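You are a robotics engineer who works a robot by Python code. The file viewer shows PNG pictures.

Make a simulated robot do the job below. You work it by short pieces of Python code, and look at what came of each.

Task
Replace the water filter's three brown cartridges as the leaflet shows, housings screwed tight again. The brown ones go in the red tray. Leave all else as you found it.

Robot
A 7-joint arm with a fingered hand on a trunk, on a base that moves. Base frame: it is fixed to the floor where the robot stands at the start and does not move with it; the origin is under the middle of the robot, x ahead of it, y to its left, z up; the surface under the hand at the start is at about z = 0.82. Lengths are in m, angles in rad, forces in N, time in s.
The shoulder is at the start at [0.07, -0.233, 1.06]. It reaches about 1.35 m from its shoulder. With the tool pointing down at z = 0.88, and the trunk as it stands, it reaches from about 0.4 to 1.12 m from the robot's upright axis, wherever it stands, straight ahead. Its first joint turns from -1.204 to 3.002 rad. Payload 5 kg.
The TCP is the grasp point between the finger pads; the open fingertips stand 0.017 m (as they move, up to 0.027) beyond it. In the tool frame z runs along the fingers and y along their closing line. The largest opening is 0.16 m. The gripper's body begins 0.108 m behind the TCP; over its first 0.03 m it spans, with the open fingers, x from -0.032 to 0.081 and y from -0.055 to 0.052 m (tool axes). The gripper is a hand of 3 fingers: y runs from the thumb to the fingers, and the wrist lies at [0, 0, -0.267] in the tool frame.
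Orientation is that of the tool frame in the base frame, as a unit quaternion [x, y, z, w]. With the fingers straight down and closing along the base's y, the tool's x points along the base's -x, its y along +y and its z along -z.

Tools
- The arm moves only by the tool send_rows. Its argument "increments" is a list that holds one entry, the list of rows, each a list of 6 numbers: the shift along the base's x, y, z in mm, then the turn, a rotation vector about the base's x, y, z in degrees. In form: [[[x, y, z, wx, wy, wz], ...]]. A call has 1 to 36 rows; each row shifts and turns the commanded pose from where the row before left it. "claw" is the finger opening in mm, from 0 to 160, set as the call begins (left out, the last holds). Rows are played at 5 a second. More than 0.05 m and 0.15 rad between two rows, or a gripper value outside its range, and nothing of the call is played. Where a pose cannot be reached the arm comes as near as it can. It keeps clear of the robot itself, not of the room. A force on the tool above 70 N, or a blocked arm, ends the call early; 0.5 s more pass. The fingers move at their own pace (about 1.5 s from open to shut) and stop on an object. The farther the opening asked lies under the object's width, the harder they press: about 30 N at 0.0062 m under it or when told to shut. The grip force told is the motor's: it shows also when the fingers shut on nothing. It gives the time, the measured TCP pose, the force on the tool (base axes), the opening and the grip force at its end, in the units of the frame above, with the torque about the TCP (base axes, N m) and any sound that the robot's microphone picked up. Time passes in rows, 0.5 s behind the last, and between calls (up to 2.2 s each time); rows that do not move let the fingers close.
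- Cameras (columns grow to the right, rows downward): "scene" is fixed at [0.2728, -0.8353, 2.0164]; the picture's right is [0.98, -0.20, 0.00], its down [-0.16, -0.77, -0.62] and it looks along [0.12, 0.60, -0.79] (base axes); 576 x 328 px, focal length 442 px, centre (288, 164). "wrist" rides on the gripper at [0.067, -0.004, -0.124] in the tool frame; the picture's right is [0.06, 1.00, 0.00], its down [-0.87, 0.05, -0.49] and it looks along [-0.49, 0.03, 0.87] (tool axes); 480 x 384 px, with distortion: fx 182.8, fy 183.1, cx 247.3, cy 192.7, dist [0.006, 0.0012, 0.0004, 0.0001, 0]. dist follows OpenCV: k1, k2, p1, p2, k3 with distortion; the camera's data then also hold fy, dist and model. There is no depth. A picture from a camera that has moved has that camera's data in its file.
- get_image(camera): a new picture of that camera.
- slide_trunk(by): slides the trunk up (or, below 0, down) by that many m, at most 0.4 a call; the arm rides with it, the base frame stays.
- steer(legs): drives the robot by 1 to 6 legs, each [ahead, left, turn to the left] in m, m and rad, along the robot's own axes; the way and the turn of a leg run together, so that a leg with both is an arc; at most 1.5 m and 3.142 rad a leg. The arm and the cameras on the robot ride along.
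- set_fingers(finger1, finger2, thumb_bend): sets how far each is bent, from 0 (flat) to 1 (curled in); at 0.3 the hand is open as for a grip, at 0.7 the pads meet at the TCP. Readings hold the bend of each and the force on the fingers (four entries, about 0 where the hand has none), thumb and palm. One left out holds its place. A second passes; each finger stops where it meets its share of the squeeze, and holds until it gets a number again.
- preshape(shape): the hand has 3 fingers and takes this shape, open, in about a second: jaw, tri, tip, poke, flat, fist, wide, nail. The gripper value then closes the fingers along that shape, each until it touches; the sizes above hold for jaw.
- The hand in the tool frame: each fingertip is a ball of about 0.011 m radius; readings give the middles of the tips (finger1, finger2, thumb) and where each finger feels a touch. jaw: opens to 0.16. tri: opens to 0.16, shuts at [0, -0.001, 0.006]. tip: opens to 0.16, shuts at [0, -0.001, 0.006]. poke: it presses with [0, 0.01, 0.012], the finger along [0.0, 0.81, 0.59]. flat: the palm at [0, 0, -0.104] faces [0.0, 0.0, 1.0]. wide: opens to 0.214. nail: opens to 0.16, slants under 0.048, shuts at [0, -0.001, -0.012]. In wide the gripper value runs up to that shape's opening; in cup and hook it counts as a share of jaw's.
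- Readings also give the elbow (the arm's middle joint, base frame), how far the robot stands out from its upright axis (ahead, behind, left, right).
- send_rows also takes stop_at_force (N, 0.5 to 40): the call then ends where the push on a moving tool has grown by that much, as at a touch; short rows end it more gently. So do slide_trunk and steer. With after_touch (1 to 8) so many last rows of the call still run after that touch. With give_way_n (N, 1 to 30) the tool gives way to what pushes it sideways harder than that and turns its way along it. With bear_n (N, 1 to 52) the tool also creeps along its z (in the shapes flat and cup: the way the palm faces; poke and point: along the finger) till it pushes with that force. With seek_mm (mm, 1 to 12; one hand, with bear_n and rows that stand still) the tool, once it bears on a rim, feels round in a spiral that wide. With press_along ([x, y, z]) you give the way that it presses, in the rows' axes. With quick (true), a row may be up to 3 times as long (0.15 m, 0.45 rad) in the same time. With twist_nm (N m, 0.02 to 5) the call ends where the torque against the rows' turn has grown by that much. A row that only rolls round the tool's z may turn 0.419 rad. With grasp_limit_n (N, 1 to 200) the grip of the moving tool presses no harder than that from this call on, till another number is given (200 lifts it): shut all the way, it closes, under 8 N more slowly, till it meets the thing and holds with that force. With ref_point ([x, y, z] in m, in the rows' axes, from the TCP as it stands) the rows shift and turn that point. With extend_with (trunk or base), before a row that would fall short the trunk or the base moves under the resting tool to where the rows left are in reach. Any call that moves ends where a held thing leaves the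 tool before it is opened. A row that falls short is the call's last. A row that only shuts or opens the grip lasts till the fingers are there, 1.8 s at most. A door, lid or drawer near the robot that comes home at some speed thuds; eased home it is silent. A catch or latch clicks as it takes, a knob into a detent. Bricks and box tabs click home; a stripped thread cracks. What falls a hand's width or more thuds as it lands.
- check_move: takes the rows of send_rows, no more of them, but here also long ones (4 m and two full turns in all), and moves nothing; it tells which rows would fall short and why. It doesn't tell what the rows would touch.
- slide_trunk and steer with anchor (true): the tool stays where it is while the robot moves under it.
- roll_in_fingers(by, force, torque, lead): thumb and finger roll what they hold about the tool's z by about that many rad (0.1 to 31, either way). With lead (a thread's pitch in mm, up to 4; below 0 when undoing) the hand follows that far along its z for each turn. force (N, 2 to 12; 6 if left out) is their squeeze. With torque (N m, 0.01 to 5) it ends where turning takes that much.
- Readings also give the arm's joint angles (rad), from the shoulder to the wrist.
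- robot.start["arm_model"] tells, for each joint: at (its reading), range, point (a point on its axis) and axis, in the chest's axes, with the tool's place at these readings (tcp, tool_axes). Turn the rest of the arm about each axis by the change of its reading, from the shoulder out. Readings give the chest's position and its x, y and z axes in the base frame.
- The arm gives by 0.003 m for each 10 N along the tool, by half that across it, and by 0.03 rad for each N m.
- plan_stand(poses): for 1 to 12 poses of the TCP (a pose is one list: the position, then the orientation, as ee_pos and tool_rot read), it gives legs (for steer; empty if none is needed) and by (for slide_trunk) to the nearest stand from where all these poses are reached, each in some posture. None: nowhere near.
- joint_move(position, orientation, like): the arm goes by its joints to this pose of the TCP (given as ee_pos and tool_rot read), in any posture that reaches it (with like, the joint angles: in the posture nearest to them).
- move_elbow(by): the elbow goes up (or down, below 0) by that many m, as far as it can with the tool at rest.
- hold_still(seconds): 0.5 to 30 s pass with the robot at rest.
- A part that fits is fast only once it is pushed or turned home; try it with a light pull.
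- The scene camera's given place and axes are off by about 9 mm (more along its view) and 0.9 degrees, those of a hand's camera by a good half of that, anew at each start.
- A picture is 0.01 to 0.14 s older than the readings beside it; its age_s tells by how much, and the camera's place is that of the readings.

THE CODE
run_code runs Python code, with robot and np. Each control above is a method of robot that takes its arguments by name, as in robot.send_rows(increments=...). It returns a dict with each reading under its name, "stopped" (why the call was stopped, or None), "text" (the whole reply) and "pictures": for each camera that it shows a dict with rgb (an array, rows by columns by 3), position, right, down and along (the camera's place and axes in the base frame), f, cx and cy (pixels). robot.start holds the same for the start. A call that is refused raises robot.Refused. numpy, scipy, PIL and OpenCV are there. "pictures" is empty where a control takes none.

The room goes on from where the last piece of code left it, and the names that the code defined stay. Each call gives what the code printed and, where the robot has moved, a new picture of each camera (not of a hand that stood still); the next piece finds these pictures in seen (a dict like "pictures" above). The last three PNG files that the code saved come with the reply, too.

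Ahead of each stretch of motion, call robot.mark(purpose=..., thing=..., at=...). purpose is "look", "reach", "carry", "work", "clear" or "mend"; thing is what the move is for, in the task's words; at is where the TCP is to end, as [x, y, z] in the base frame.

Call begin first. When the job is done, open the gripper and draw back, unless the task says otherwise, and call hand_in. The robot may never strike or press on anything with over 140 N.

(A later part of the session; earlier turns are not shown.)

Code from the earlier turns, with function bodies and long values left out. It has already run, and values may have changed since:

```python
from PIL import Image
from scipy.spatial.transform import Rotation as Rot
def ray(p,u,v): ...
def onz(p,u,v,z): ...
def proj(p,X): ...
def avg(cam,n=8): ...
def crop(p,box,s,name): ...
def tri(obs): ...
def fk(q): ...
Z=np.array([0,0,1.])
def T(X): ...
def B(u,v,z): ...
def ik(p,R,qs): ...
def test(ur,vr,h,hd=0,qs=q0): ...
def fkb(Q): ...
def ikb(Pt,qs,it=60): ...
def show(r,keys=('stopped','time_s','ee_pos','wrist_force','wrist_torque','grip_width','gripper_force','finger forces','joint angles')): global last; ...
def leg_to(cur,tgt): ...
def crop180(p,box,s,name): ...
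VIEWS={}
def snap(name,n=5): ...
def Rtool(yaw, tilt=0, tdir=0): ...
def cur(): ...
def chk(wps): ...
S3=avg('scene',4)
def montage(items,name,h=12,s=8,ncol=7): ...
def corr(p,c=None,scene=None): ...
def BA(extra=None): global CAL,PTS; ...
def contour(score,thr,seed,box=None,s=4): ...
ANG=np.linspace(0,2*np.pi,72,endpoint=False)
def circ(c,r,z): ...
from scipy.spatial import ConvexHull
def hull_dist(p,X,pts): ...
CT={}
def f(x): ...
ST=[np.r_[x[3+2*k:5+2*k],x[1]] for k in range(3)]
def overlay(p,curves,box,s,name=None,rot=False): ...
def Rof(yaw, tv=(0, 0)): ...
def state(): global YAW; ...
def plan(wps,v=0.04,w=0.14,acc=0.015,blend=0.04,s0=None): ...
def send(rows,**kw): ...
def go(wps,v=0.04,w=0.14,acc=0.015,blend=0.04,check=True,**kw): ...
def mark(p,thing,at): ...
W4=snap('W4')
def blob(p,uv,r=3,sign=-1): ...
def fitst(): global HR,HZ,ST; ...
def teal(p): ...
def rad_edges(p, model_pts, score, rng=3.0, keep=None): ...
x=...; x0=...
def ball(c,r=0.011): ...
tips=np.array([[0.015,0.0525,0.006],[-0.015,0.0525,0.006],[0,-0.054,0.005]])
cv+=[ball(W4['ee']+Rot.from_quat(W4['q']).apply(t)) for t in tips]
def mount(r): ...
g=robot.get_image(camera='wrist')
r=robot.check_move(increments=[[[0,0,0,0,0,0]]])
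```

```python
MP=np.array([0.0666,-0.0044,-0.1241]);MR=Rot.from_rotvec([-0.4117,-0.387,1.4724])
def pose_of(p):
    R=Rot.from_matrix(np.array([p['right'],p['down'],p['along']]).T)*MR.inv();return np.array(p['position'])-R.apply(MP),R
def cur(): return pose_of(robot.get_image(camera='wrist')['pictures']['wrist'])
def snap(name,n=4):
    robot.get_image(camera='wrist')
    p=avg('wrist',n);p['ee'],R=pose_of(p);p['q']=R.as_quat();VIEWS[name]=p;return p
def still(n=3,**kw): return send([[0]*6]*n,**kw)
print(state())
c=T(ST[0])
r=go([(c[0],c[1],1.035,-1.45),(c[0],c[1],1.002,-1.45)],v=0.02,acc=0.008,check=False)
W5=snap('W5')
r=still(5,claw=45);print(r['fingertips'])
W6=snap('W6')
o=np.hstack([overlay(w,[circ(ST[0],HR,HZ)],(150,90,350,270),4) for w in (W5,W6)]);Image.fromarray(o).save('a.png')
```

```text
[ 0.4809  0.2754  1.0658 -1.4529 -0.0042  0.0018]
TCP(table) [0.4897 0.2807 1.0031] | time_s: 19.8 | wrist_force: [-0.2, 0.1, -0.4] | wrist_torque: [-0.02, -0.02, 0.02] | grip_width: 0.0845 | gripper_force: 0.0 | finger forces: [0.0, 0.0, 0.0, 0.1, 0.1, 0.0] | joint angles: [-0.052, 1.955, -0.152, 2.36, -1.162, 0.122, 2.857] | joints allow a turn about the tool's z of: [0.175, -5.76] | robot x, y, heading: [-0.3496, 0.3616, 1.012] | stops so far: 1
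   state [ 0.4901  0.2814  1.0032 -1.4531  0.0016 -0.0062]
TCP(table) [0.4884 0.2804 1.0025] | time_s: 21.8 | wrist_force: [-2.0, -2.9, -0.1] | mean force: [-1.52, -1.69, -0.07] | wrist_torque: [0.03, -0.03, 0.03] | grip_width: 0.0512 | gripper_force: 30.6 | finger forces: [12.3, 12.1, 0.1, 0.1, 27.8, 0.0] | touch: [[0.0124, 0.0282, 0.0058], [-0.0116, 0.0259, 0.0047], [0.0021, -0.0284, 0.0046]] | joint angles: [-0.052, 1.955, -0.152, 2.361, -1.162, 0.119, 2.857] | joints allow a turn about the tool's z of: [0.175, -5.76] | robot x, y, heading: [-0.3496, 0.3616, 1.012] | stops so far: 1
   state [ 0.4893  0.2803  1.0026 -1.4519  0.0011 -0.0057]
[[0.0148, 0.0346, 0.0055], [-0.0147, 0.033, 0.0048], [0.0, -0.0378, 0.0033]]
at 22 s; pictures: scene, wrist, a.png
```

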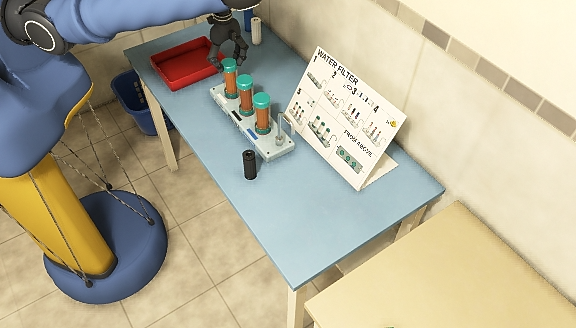

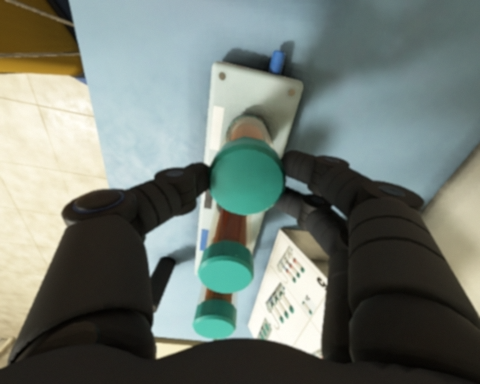

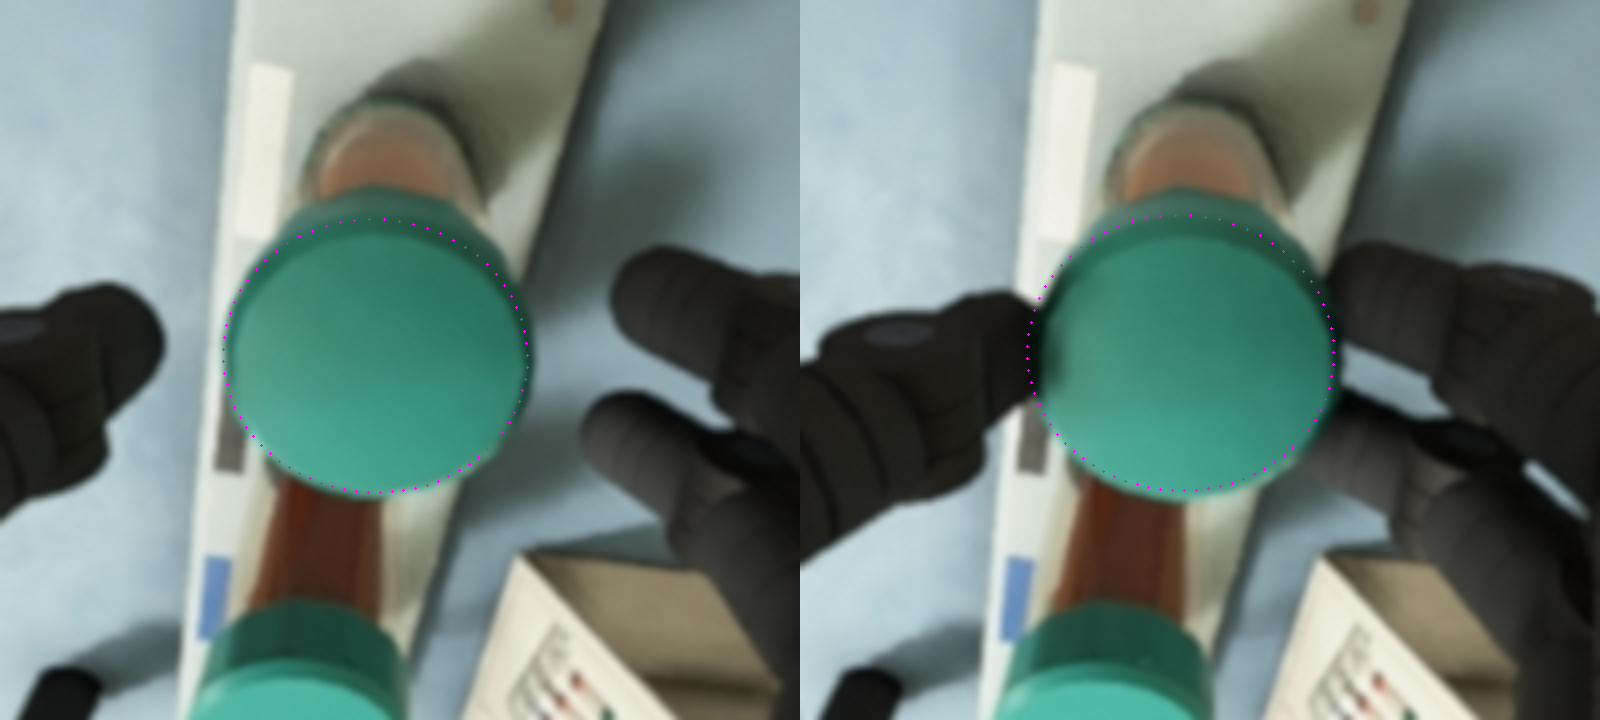

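```python
def tipcentre(r):
    t=np.array(r['fingertips'])[:,:2];A=2*(t[1:]-t[0]);b=(t[1:]**2).sum(1)-(t[0]**2).sum();c=np.linalg.solve(A,b);return c,np.linalg.norm(t[0]-c)
print(tipcentre(last))
def turn(deg,pitch,step=18,off=(0.0015,0),ease=(True,True),**kw):
    n=int(np.ceil(abs(deg)/step))+1
    pr=np.ones(n)
    if ease[0]: pr[0]=0.3;pr[1]=0.7
    if ease[1]: pr[-1]=0.4;pr[-2]=0.8
    while abs(deg)/pr.sum()>23.5: pr=np.r_[pr[:2],1,pr[2:]]
    pr=pr/pr.sum()*deg
    rows=[[0,0,float(a/360*pitch),0,0,float(a)] for a in pr]
    p,R=cur();ref=R.apply([off[0],off[1],0])
    return send(rows,ref_point=[float(a) for a in ref],**kw)
mark('work','unscrew the housing of the white stage',(0.4895,0.282,1.006))
r=turn(90,3,step=12);print(tipcentre(r))
W7=snap('W7')
```

```text
(array([ 0.0019, -0.0005]), np.float64(0.03737124064526694))
TCP(table) [0.4892 0.2813 1.0021] | time_s: 24.0 | wrist_force: [1.3, -4.4, 0.4] | wrist_torque: [0.0, 0.0, -0.02] | grip_width: 0.0511 | gripper_force: 29.9 | finger forces: [12.6, 12.2, 0.0, 0.0, 29.1, 0.1] | touch: [[0.0119, 0.0283, 0.005], [-0.0123, 0.0262, 0.0056], [0.0014, -0.0278, 0.0048]] | joint angles: [-0.068, 2.002, -0.176, 2.36, -1.098, 0.131, 1.286] | joints allow a turn about the tool's z of: [1.745, -4.189] | robot x, y, heading: [-0.3496, 0.3616, 1.012] | stops so far: 1
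   state [ 0.4892  0.2824  1.0038  0.1207 -0.0024  0.0005]
(array([ 0.0019, -0.0005]), np.float64(0.03737124064526694))
at 24 s; pictures: scene, wrist
```

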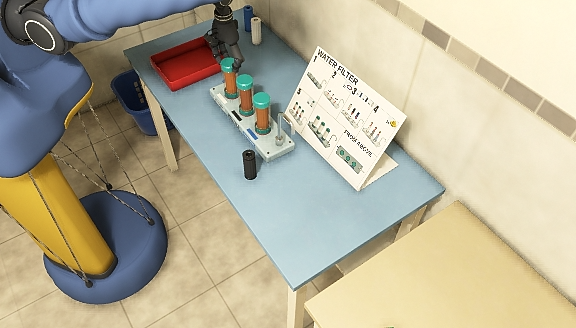

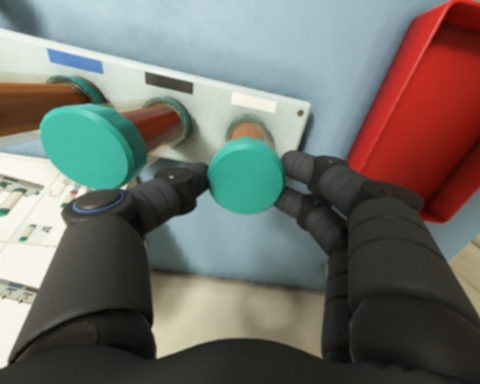

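```python
r=turn(232,3.3,step=20,off=(0.001,-0.0005));print(tipcentre(r))
W8=snap('W8');S4=avg('scene',4)
o=np.hstack([overlay(w,[],(150,90,350,270),4) for w in (W6,W8)]);Image.fromarray(o).save('a.png')
o=np.hstack([overlay(w,[],(205,40,265,115),10) for w in (S3,S4)]);Image.fromarray(o).save('b.png')
```

```text
TCP(table) [0.4878 0.2822 1.0051] | time_s: 27.0 | wrist_force: [-4.9, 0.1, -2.2] | wrist_torque: [-0.04, -0.04, -0.03] | grip_width: 0.0511 | gripper_force: 30.4 | finger forces: [13.1, 12.5, 0.1, 0.0, 29.1, 0.0] | touch: [[0.0112, 0.0276, 0.0058], [-0.0119, 0.0265, 0.005], [0.001, -0.0282, 0.0035]] | joint angles: [-0.131, 2.145, -0.23, 2.365, -0.923, 0.148, -2.751] | joints allow a turn about the tool's z of: [5.76, -0.175] | robot x, y, heading: [-0.3496, 0.3616, 1.012] | stops so far: 1
   state [ 0.4879  0.281   1.0053  4.1743 -0.0032 -0.0113]
(array([ 0.0019, -0.0005]), np.float64(0.03737124064526694))
at 27 s; pictures: scene, wrist, a.png, b.png
```

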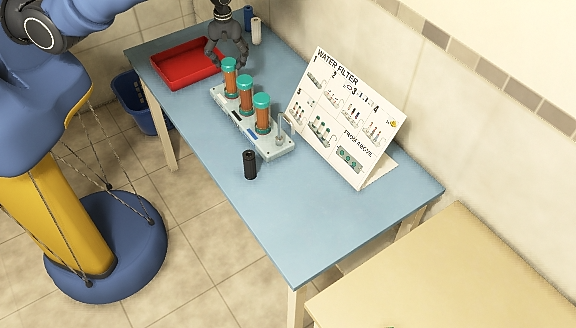

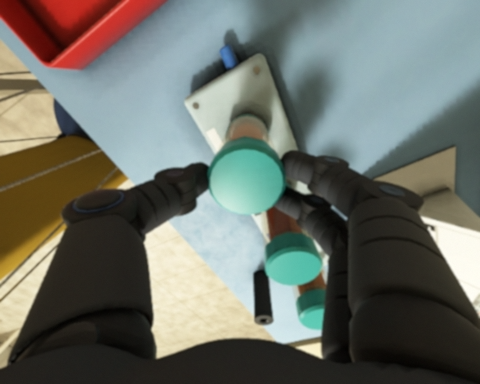

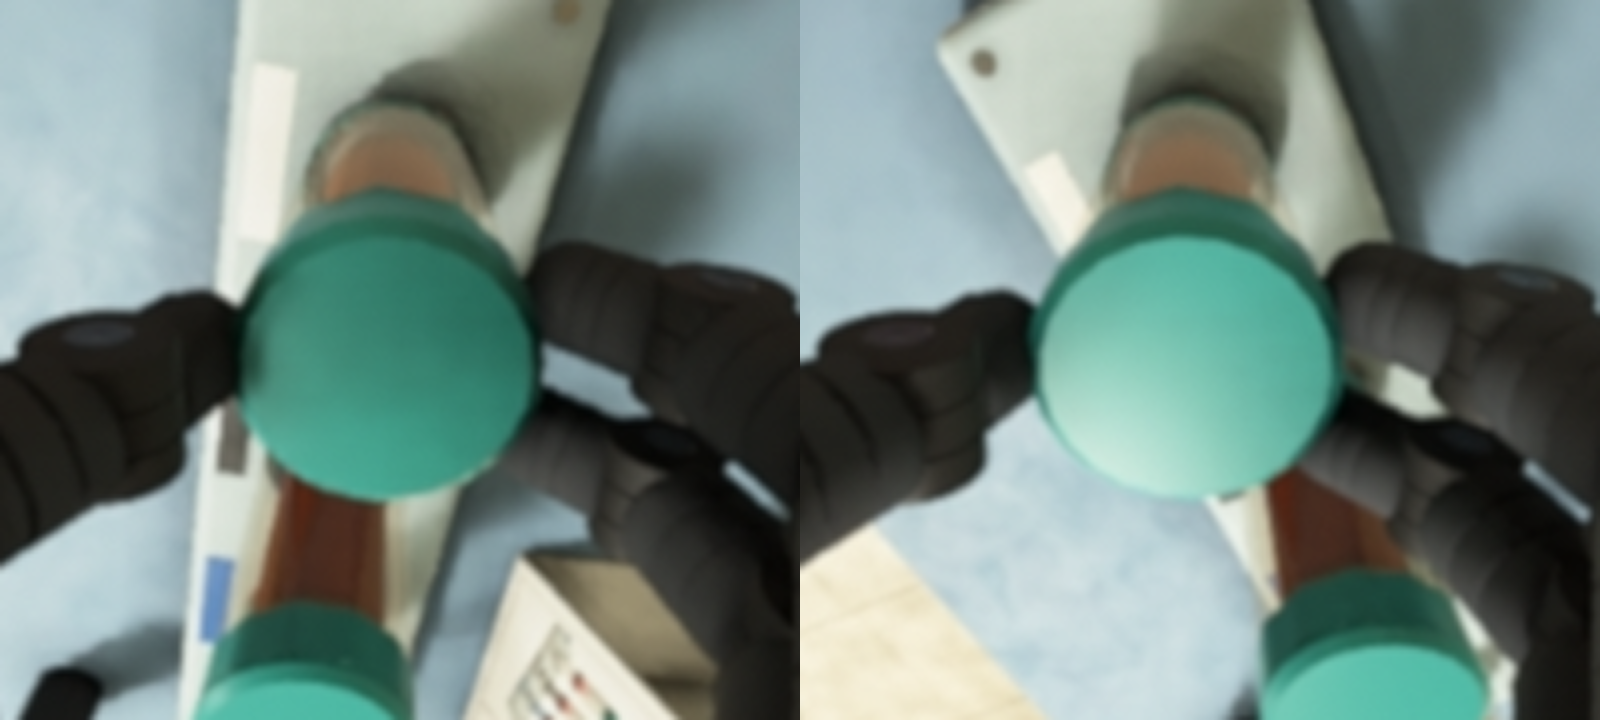

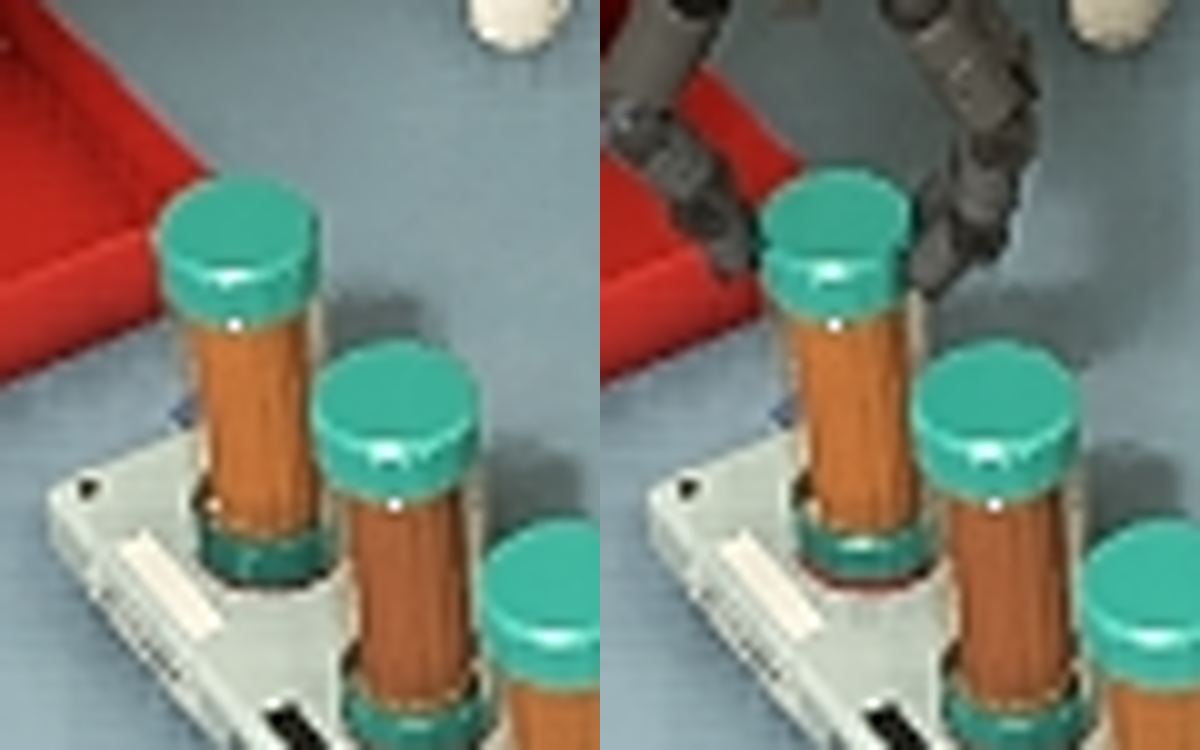

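```python
r=send([[-0.3,0,1,0,0,0],[-0.3,0,1,0,0,0],[0,0,1,0,0,0],[0,0,0,0,0,0],[0,0,0,0,0,0]],stop_at_force=5)
```

```text
TCP(table) [0.4877 0.2823 1.0051] | time_s: 28.1 | wrist_force: [-1.8, -0.8, -1.2] | wrist_torque: [-0.05, -0.1, 0.0] | grip_width: 0.0511 | gripper_force: 29.4 | finger forces: [14.0, 13.1, 0.0, 0.1, 27.8, 0.0] | touch: [[0.0119, 0.0272, 0.0054], [-0.0123, 0.0258, 0.0053], [0.0004, -0.0283, 0.0043]] | joint angles: [-0.133, 2.145, -0.227, 2.367, -0.923, 0.148, -2.749] | joints allow a turn about the tool's z of: [5.76, -0.175] | robot x, y, heading: [-0.3496, 0.3616, 1.012] | stops so far: 1 | stopped in row 3: the force on the tool changed by as much as was asked; the commanded pose now lies on the row's line, as far along as the tool got
   state [ 0.4876  0.2812  1.0053  4.1742 -0.0026 -0.0124]
at 28 s; pictures: scene, wrist
```

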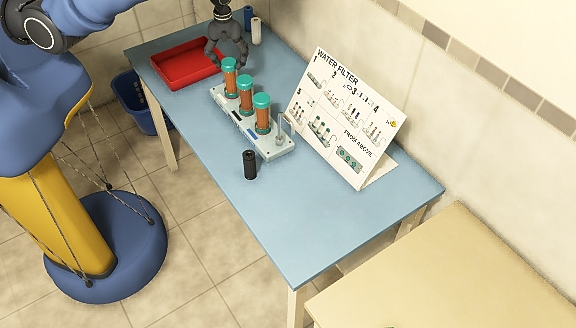

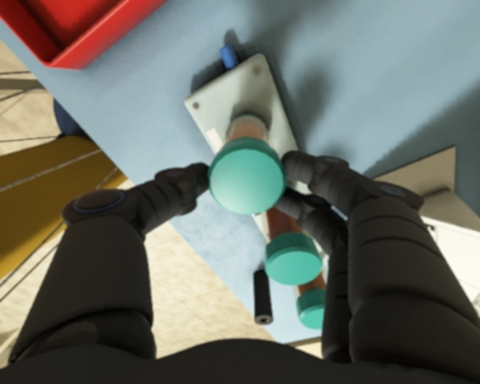

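```python
def rewind(deg,dz=0,claw=72,dxy=(0,0)):
    n=int(np.ceil(abs(deg)/23))+1
    pr=np.ones(n);pr[0]=0.5;pr[-1]=0.5;pr=pr/pr.sum()
    d=B(dxy[0],dxy[1],dz)*1000
    rows=[[0]*6]*2+[[float(d[0]*a),float(d[1]*a),float(d[2]*a),0,0,float(a*deg)] for a in pr]
    return send(rows,claw=claw)
s=state()
r=rewind(-322,dxy=(0.4888-s[0],0.2812-s[1]))
W9=snap('W9')
r=still(1,claw=45);print(r['fingertips'],tipcentre(r))
```

```text
TCP(table) [0.4882 0.2809 1.0046] | time_s: 33.0 | wrist_force: [0.2, 0.0, 0.5] | wrist_torque: [0.01, 0.0, -0.03] | grip_width: 0.0714 | gripper_force: 0.0 | finger forces: [0.1, 0.1, 0.0, 0.0, 0.1, 0.1] | joint angles: [-0.049, 1.958, -0.155, 2.361, -1.161, 0.126, 2.854] | joints allow a turn about the tool's z of: [0.175, -5.76] | robot x, y, heading: [-0.3496, 0.3616, 1.012] | stops so far: 1
   state [ 0.4876  0.2812  1.0053 -1.4481 -0.0024 -0.0061]
TCP(table) [0.4872 0.2813 1.0054] | time_s: 34.2 | wrist_force: [-3.0, -0.9, -0.4] | mean force: [-1.57, -0.89, 0.08] | wrist_torque: [0.02, -0.01, -0.04] | grip_width: 0.0509 | gripper_force: 29.5 | finger forces: [12.6, 11.7, 0.1, 0.0, 27.6, 0.1] | touch: [[0.0112, 0.0285, 0.0059], [-0.0107, 0.0267, 0.0049], [0.0002, -0.0274, 0.004]] | joint angles: [-0.051, 1.958, -0.155, 2.361, -1.159, 0.124, 2.85] | joints allow a turn about the tool's z of: [0.175, -5.76] | robot x, y, heading: [-0.3496, 0.3616, 1.012] | stops so far: 1
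   state [ 0.4874  0.2808  1.0052 -1.4447 -0.002  -0.0046]
[[0.0155, 0.0342, 0.0046], [-0.0155, 0.034, 0.0048], [-0.0003, -0.036, 0.004]] (array([0.0002, 0.0008]), np.float64(0.03676574061085262))
at 34 s; pictures: scene, wrist
```

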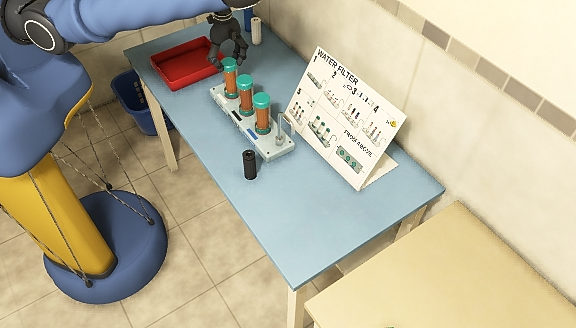

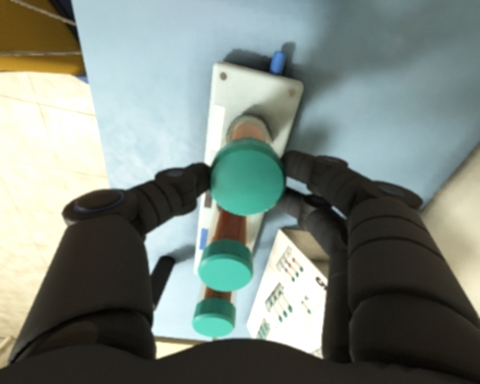

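```python
r=turn(160,6.0,step=20,off=(0.0003,0.0));print(tipcentre(r))
```

```text
TCP(table) [0.49   0.2832 1.0051] | time_s: 36.8 | wrist_force: [1.0, -0.8, -0.6] | wrist_torque: [-0.03, 0.11, -0.04] | grip_width: 0.049 | gripper_force: 20.6 | finger forces: [9.9, 8.4, 0.0, 0.1, 19.1, 0.1] | touch: [[0.0109, 0.0278, 0.0061], [-0.0108, 0.0269, 0.0061], [0.0004, -0.0275, 0.0042]] | joint angles: [-0.075, 2.04, -0.202, 2.361, -1.042, 0.136, 0.061] | joints allow a turn about the tool's z of: [2.967, -2.967] | robot x, y, heading: [-0.3496, 0.3616, 1.012] | stops so far: 1
   state [ 0.489   0.2834  1.0077  1.3444 -0.0006  0.0087]
(array([0.0004, 0.0008]), np.float64(0.03683721543538793))
at 37 s; pictures: scene, wrist
```

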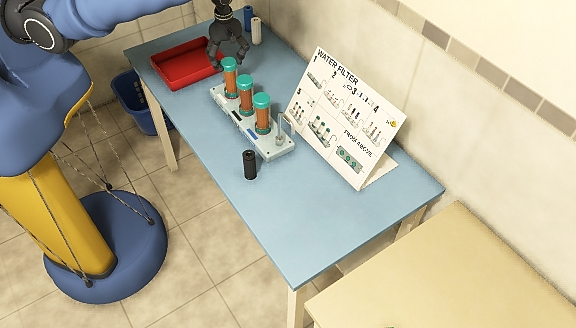

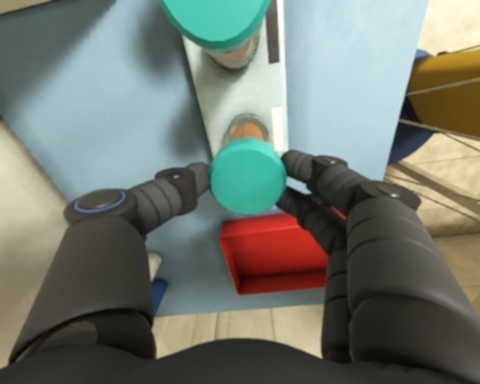

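```python
r=send([[0,0,1,0,0,0],[0,0,2,0,0,0],[0,0,3,0,0,0],[0,0,4,0,0,0],[0,0,4,0,0,0]],stop_at_force=5,claw=38)
W10=snap('W10');S4=avg('scene',4)
o=np.hstack([overlay(w,[],(150,70,350,250),4) for w in (W9,W10)]);Image.fromarray(o).save('a.png')
o=np.hstack([overlay(w,[],(205,40,265,115),10) for w in (S3,S4)]);Image.fromarray(o).save('b.png')
```

```text
TCP(table) [0.4903 0.2828 1.0049] | time_s: 37.9 | wrist_force: [-1.4, 2.4, -0.7] | wrist_torque: [-0.01, 0.07, -0.02] | grip_width: 0.0488 | gripper_force: 30.0 | finger forces: [13.6, 14.2, 0.1, 0.0, 27.5, 0.0] | touch: [[0.0124, 0.0284, 0.0059], [-0.0114, 0.0271, 0.0056], [-0.0005, -0.0265, 0.004]] | joint angles: [-0.07, 2.039, -0.208, 2.358, -1.042, 0.141, 0.059] | joints allow a turn about the tool's z of: [2.967, -2.967] | robot x, y, heading: [-0.3496, 0.3616, 1.012] | stops so far: 1 | stopped in row 3: the force on the tool changed by as much as was asked; the commanded pose now lies on the row's line, as far along as the tool got
   state [ 0.489   0.2819  1.0064  1.3443 -0.0049  0.009 ]
at 38 s; pictures: scene, wrist, a.png, b.png
```

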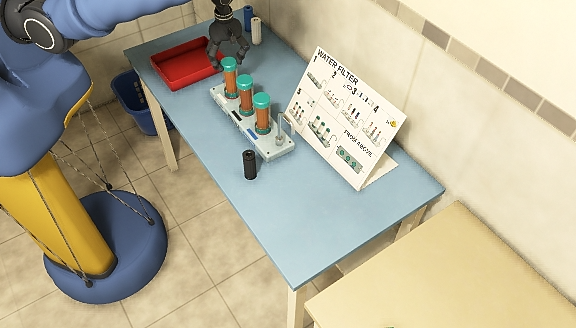

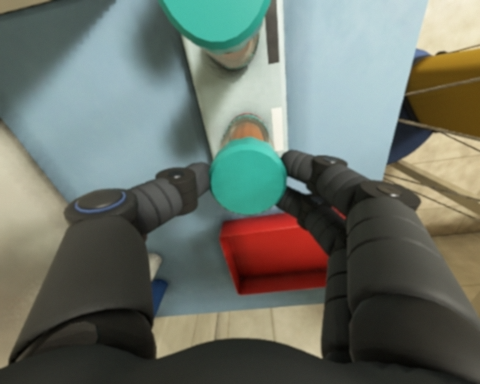

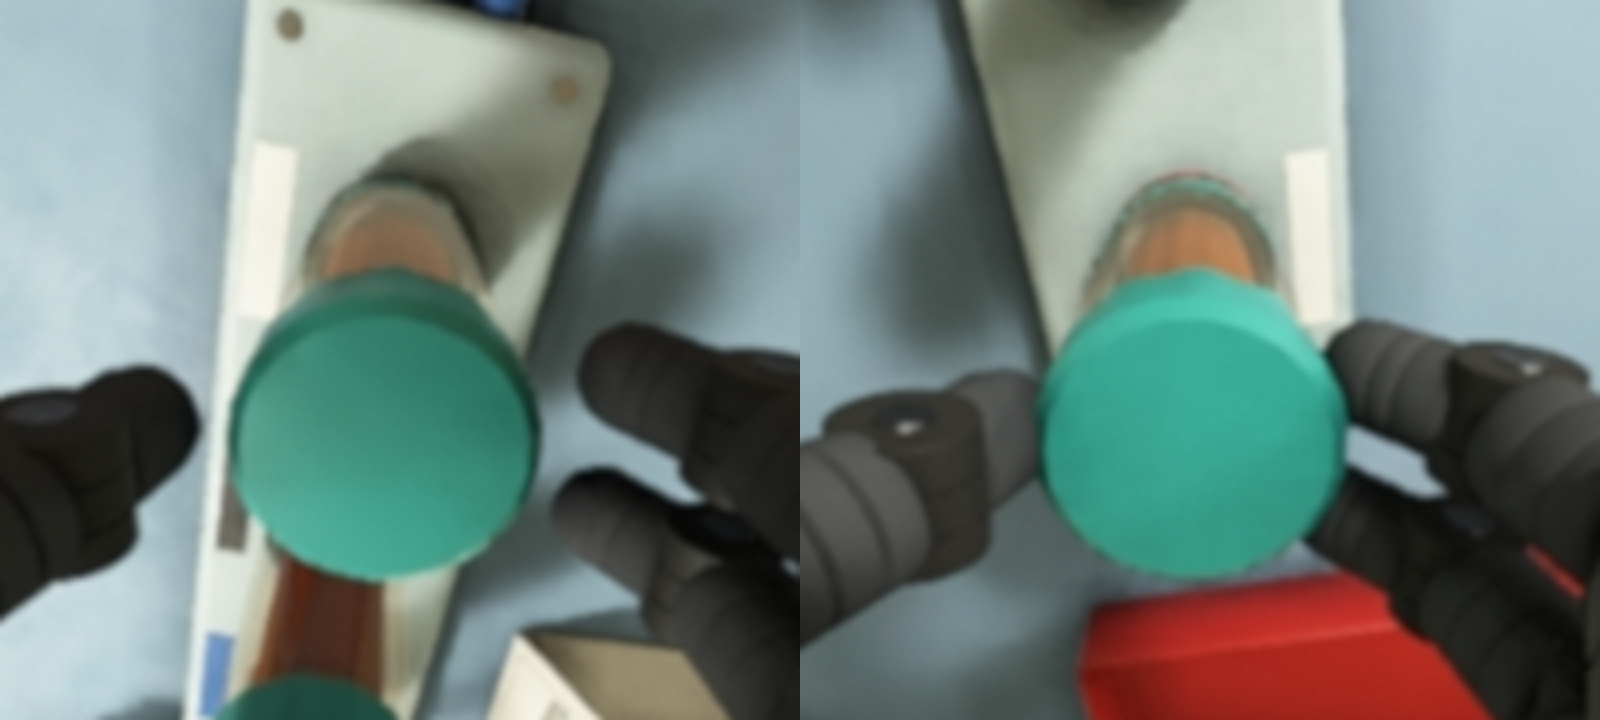

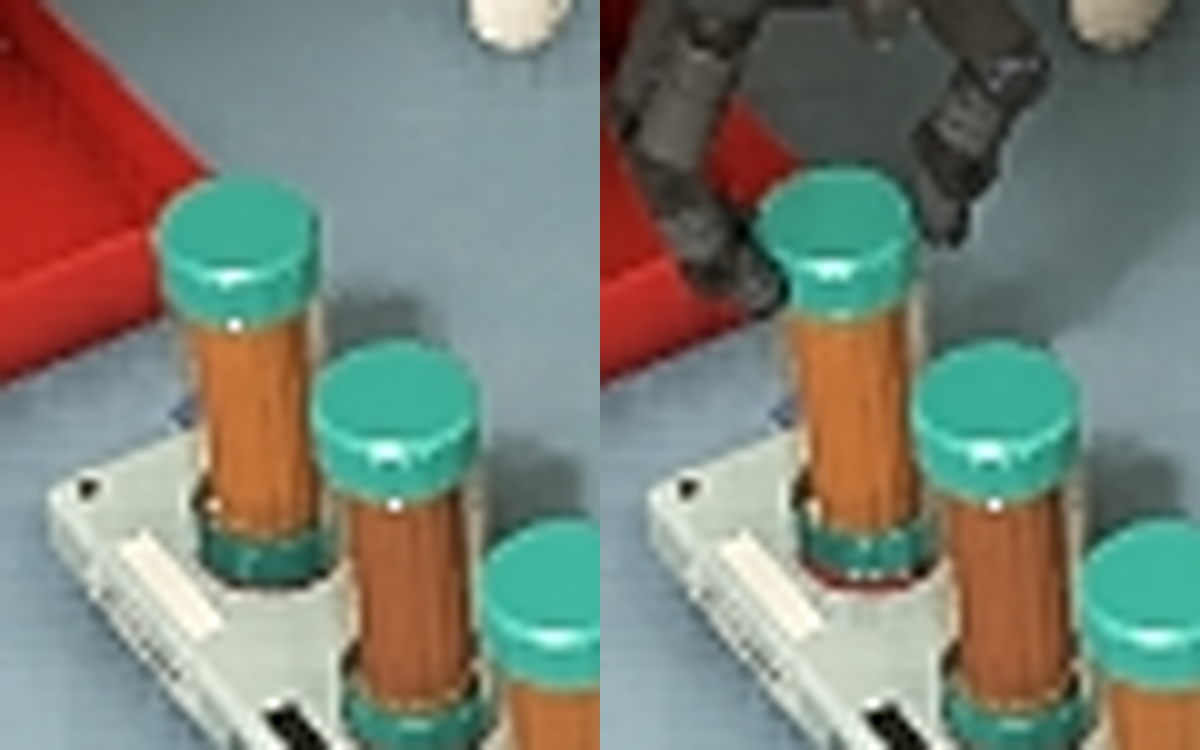

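```python
r=turn(162,8.0,step=20,off=(0.0003,0.0));print(tipcentre(r),r['fingertips'])
```

```text
TCP(table) [0.4872 0.2802 1.0072] | time_s: 40.2 | wrist_force: [-5.1, 0.9, -7.5] | wrist_torque: [-0.04, -0.1, -0.03] | grip_width: 0.0488 | gripper_force: 30.0 | finger forces: [13.6, 12.3, 0.0, 0.1, 30.4, 0.1] | touch: [[0.0123, 0.0275, 0.0048], [-0.0111, 0.0273, 0.0049], [-0.0002, -0.0278, 0.0036]] | joint angles: [-0.12, 2.136, -0.232, 2.367, -0.929, 0.145, -2.756] | joints allow a turn about the tool's z of: [5.76, -0.175] | robot x, y, heading: [-0.3496, 0.3616, 1.012] | stops so far: 1
   state [ 0.488   0.2799  1.0085  4.1782 -0.0005 -0.0037]
(array([0.001 , 0.0007]), np.float64(0.0367340179152251)) [[0.0149, 0.0347, 0.0065], [-0.0156, 0.0335, 0.0059], [-0.0003, -0.036, 0.004]]
at 40 s; pictures: scene, wrist
```

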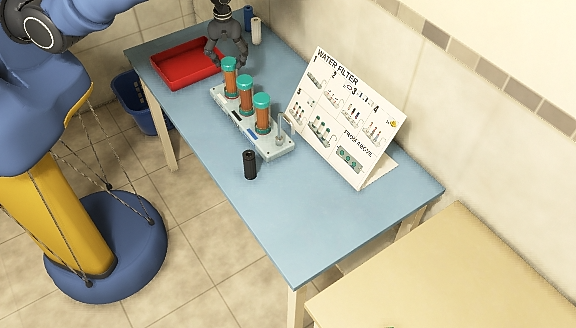

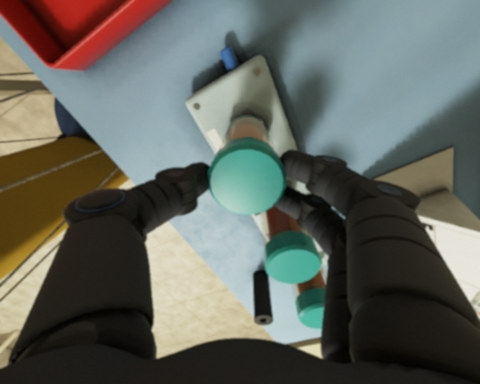

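```python
r=rewind(-322,dz=-0.002,dxy=(-0.0003,0.0))
r=still(1,claw=38);print(tipcentre(r))
r=turn(120,9.0,step=20,off=(0.0003,0.0));print(tipcentre(r),r['fingertips'])
```

```text
TCP(table) [0.4892 0.2807 1.009 ] | time_s: 45.9 | wrist_force: [-0.6, -0.2, 0.3] | wrist_torque: [0.03, -0.02, -0.03] | grip_width: 0.0714 | gripper_force: 0.1 | finger forces: [0.1, 0.1, 0.0, 0.1, 0.0, 0.1] | joint angles: [-0.047, 1.955, -0.15, 2.36, -1.166, 0.129, 2.861] | joints allow a turn about the tool's z of: [0.175, -5.76] | robot x, y, heading: [-0.3496, 0.3616, 1.012] | stops so far: 1
   state [ 0.4897  0.2822  1.0101 -1.455  -0.001  -0.0042]
TCP(table) [0.4883 0.2813 1.0063] | time_s: 47.0 | wrist_force: [-3.1, -1.3, 0.3] | mean force: [-1.51, -0.49, 0.1] | wrist_torque: [0.0, 0.03, -0.01] | grip_width: 0.0505 | gripper_force: 29.6 | finger forces: [12.2, 11.9, 0.1, 0.0, 27.6, 0.0] | touch: [[0.011, 0.0264, 0.006], [-0.0126, 0.0281, 0.0048], [-0.0006, -0.0282, 0.0037]] | joint angles: [-0.049, 1.955, -0.15, 2.36, -1.166, 0.127, 2.855] | joints allow a turn about the tool's z of: [0.175, -5.76] | robot x, y, heading: [-0.3496, 0.3616, 1.012] | stops so far: 1
   state [ 0.4873  0.2823  1.008  -1.4501 -0.0031 -0.0042]
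(array([-0.0008,  0.0002]), np.float64(0.037175870106919355))
TCP(table) [0.4882 0.2819 1.0089] | time_s: 48.9 | wrist_force: [-1.8, -4.5, -3.0] | wrist_torque: [-0.02, 0.01, -0.04] | grip_width: 0.0502 | gripper_force: 29.8 | finger forces: [14.0, 12.6, 0.1, 0.0, 27.7, 0.0] | touch: [[0.0119, 0.0268, 0.0061], [-0.0109, 0.028, 0.0059], [-0.0016, -0.0277, 0.0028]] | joint angles: [-0.061, 2.018, -0.185, 2.361, -1.082, 0.141, 0.761] | joints allow a turn about the tool's z of: [2.269, -3.665] | robot x, y, heading: [-0.3496, 0.3616, 1.012] | stops so far: 1
   state [ 0.4898  0.2816  1.0095  0.6443 -0.0018  0.0022]
(array([ 0.0003, -0.0001]), np.float64(0.03693351989710607)) [[0.0155, 0.0336, 0.0066], [-0.0153, 0.0334, 0.0052], [-0.0001, -0.037, 0.0033]]
at 49 s; pictures: scene, wrist
```

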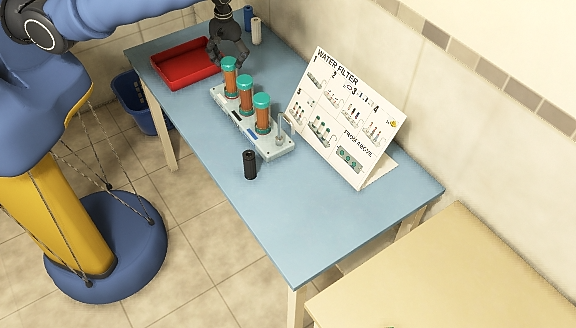

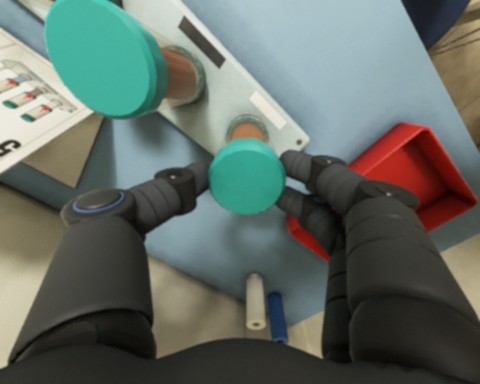

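```python
r=turn(100,6.0,step=20,off=(0.0003,0.0))
if r['wrist_force'][2]<-2.5:
    r=turn(102,4.0,step=20,off=(0.0003,0.0))
print(tipcentre(r),r['fingertips'])
S4=avg('scene',4)
o=np.hstack([overlay(w,[],(205,40,265,115),10) for w in (S3,S4)]);Image.fromarray(o).save('b.png')
```

```text
TCP(table) [0.4885 0.2826 1.0102] | time_s: 50.6 | wrist_force: [1.7, 1.8, -7.5] | wrist_torque: [0.02, 0.01, -0.03] | grip_width: 0.0497 | gripper_force: 30.1 | finger forces: [13.3, 12.5, 0.1, 0.1, 27.5, 0.0] | touch: [[0.0118, 0.027, 0.0059], [-0.0113, 0.0282, 0.0059], [-0.001, -0.0285, 0.0042]] | joint angles: [-0.082, 2.068, -0.208, 2.36, -1.018, 0.155, -0.981] | joints allow a turn about the tool's z of: [4.014, -1.92] | robot x, y, heading: [-0.3496, 0.3616, 1.012] | stops so far: 1
   state [ 0.4879  0.2831  1.0105  2.3904 -0.0099  0.0022]
TCP(table) [0.4892 0.2822 1.0108] | time_s: 52.4 | wrist_force: [-3.3, -1.0, -10.9] | wrist_torque: [0.02, -0.05, -0.02] | grip_width: 0.0497 | gripper_force: 29.9 | finger forces: [13.2, 13.2, 0.0, 0.0, 28.2, 0.0] | touch: [[0.0118, 0.0262, 0.0058], [-0.0128, 0.0278, 0.0054], [-0.001, -0.0291, 0.0044]] | joint angles: [-0.12, 2.14, -0.222, 2.368, -0.939, 0.155, -2.751] | joints allow a turn about the tool's z of: [5.76, -0.175] | robot x, y, heading: [-0.3496, 0.3616, 1.012] | stops so far: 1
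   state [ 0.4881  0.2819  1.0113  4.1778 -0.002  -0.0094]
(array([-0.0006, -0.0002]), np.float64(0.03683154772689832)) [[0.0148, 0.0333, 0.0057], [-0.0148, 0.0338, 0.0058], [-0.0001, -0.037, 0.0033]]
at 52 s; pictures: scene, wrist, b.png
```

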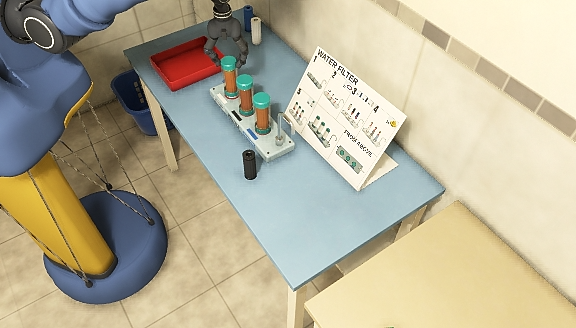

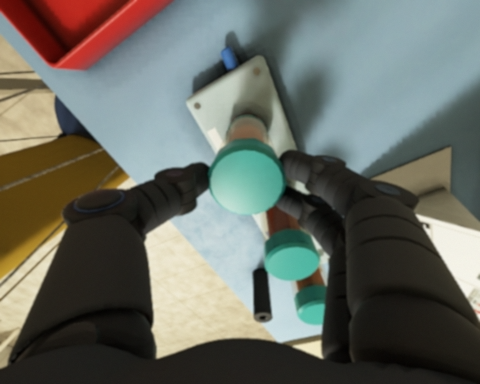

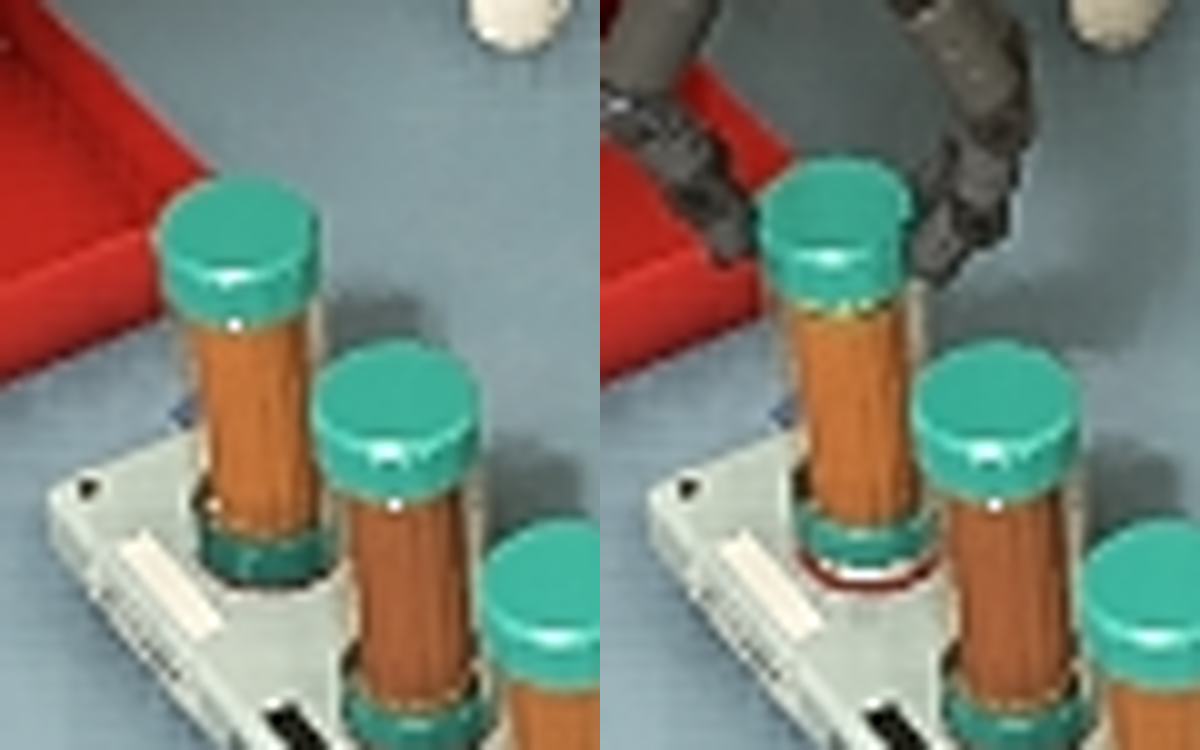

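```python
r=rewind(-322,dz=-0.003,dxy=(-0.0003,0.0))
r=still(1,claw=38);print(tipcentre(r))
r=turn(135,11.0,step=20,off=(0.0,0.0));print(tipcentre(r),r['fingertips'])
```

```text
TCP(table) [0.4894 0.281  1.011 ] | time_s: 58.2 | wrist_force: [-0.3, -0.3, -0.6] | wrist_torque: [0.01, 0.0, 0.01] | grip_width: 0.0718 | gripper_force: 0.1 | finger forces: [0.0, 0.1, 0.0, 0.0, 0.1, 0.0] | joint angles: [-0.04, 1.951, -0.147, 2.36, -1.176, 0.133, 2.854] | joints allow a turn about the tool's z of: [0.175, -5.76] | robot x, y, heading: [-0.3496, 0.3616, 1.012] | stops so far: 1
   state [ 0.4891  0.2824  1.0127 -1.4484 -0.0006 -0.0029]
TCP(table) [0.4871 0.2817 1.0102] | time_s: 59.3 | wrist_force: [-2.3, -1.6, -0.1] | mean force: [-1.93, -1.09, 0.07] | wrist_torque: [-0.01, -0.03, 0.03] | grip_width: 0.0514 | gripper_force: 30.1 | finger forces: [11.6, 11.5, 0.0, 0.0, 26.7, 0.0] | touch: [[0.0127, 0.027, 0.0055], [-0.0131, 0.0257, 0.0047], [0.0012, -0.0282, 0.0035]] | joint angles: [-0.04, 1.95, -0.147, 2.361, -1.176, 0.131, 2.848] | joints allow a turn about the tool's z of: [0.175, -5.76] | robot x, y, heading: [-0.3496, 0.3616, 1.012] | stops so far: 1
   state [ 0.487   0.283   1.0114 -1.4439 -0.0031 -0.0044]
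(array([-0.0006, -0.0005]), np.float64(0.037888528946879885))
TCP(table) [0.4899 0.2807 1.0144] | time_s: 61.5 | wrist_force: [-0.9, -0.6, -1.3] | wrist_torque: [-0.04, -0.01, 0.01] | grip_width: 0.0514 | gripper_force: 29.8 | finger forces: [13.8, 14.0, 0.0, 0.0, 27.6, 0.0] | touch: [[0.0138, 0.0268, 0.0057], [-0.0126, 0.0269, 0.0053], [0.0014, -0.029, 0.0034]] | joint angles: [-0.047, 2.026, -0.194, 2.361, -1.077, 0.152, 0.497] | joints allow a turn about the tool's z of: [2.443, -3.491] | robot x, y, heading: [-0.3496, 0.3616, 1.012] | stops so far: 1
   state [ 0.489   0.2814  1.0144  0.908  -0.0026  0.0053]
(array([-0.0009, -0.0001]), np.float64(0.03746478340103584)) [[0.0148, 0.0339, 0.006], [-0.0156, 0.0343, 0.0049], [-0.0003, -0.0376, 0.0043]]
at 62 s; pictures: scene, wrist
```

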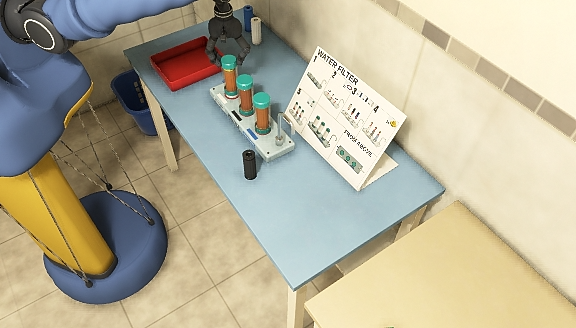

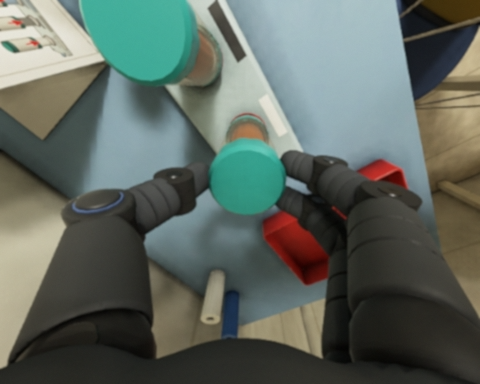

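```python
mark('carry','housing of the white stage',(0.62,0.27,0.965))
r=send([[0,0,2,0,0,0],[0,0,4,0,0,0],[0,0,5,0,0,0],[0,0,5,0,0,0]],stop_at_force=6)
if not r['stopped']:
    s=state()
    r=go([(0.4888,0.2815,1.16,s[3])],v=0.022,acc=0.008)
    W11=snap('W11');S5=avg('scene',4)
    crop(W11,(150,50,350,250),5,'a.png');crop(S5,(195,10,275,120),9,'b.png')
```

```text
TCP(table) [0.4906 0.2823 1.032 ] | time_s: 62.7 | wrist_force: [0.4, 1.0, -1.2] | wrist_torque: [0.01, -0.02, 0.0] | grip_width: 0.0514 | gripper_force: 30.2 | finger forces: [13.8, 13.9, 0.0, 0.1, 27.6, 0.0] | touch: [[0.0133, 0.0265, 0.0059], [-0.0121, 0.0274, 0.0051], [0.0006, -0.0287, 0.0041]] | joint angles: [-0.019, 2.046, -0.19, 2.363, -1.086, 0.185, 0.499] | joints allow a turn about the tool's z of: [2.443, -3.491] | robot x, y, heading: [-0.3496, 0.3616, 1.012] | stops so far: 1
   state [ 0.4893  0.2831  1.0326  0.9073 -0.0003  0.0053]
TCP(table) [0.4888 0.2789 1.1582] | time_s: 65.0 | wrist_force: [0.1, 0.0, -0.4] | wrist_torque: [0.01, 0.0, -0.01] | grip_width: 0.0514 | gripper_force: 29.6 | finger forces: [13.7, 14.0, 0.0, 0.0, 27.6, 0.1] | touch: [[0.0126, 0.0277, 0.0054], [-0.0131, 0.0264, 0.0043], [-0.0001, -0.029, 0.0044]] | joint angles: [0.159, 2.189, -0.145, 2.347, -1.145, 0.443, 0.48] | joints allow a turn about the tool's z of: [2.443, -3.491] | robot x, y, heading: [-0.3496, 0.3616, 1.012] | stops so far: 1
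   state [0.4888 0.2802 1.159  0.9079 0.0037 0.0008]
at 65 s; pictures: scene, wrist, a.png, b.png
```

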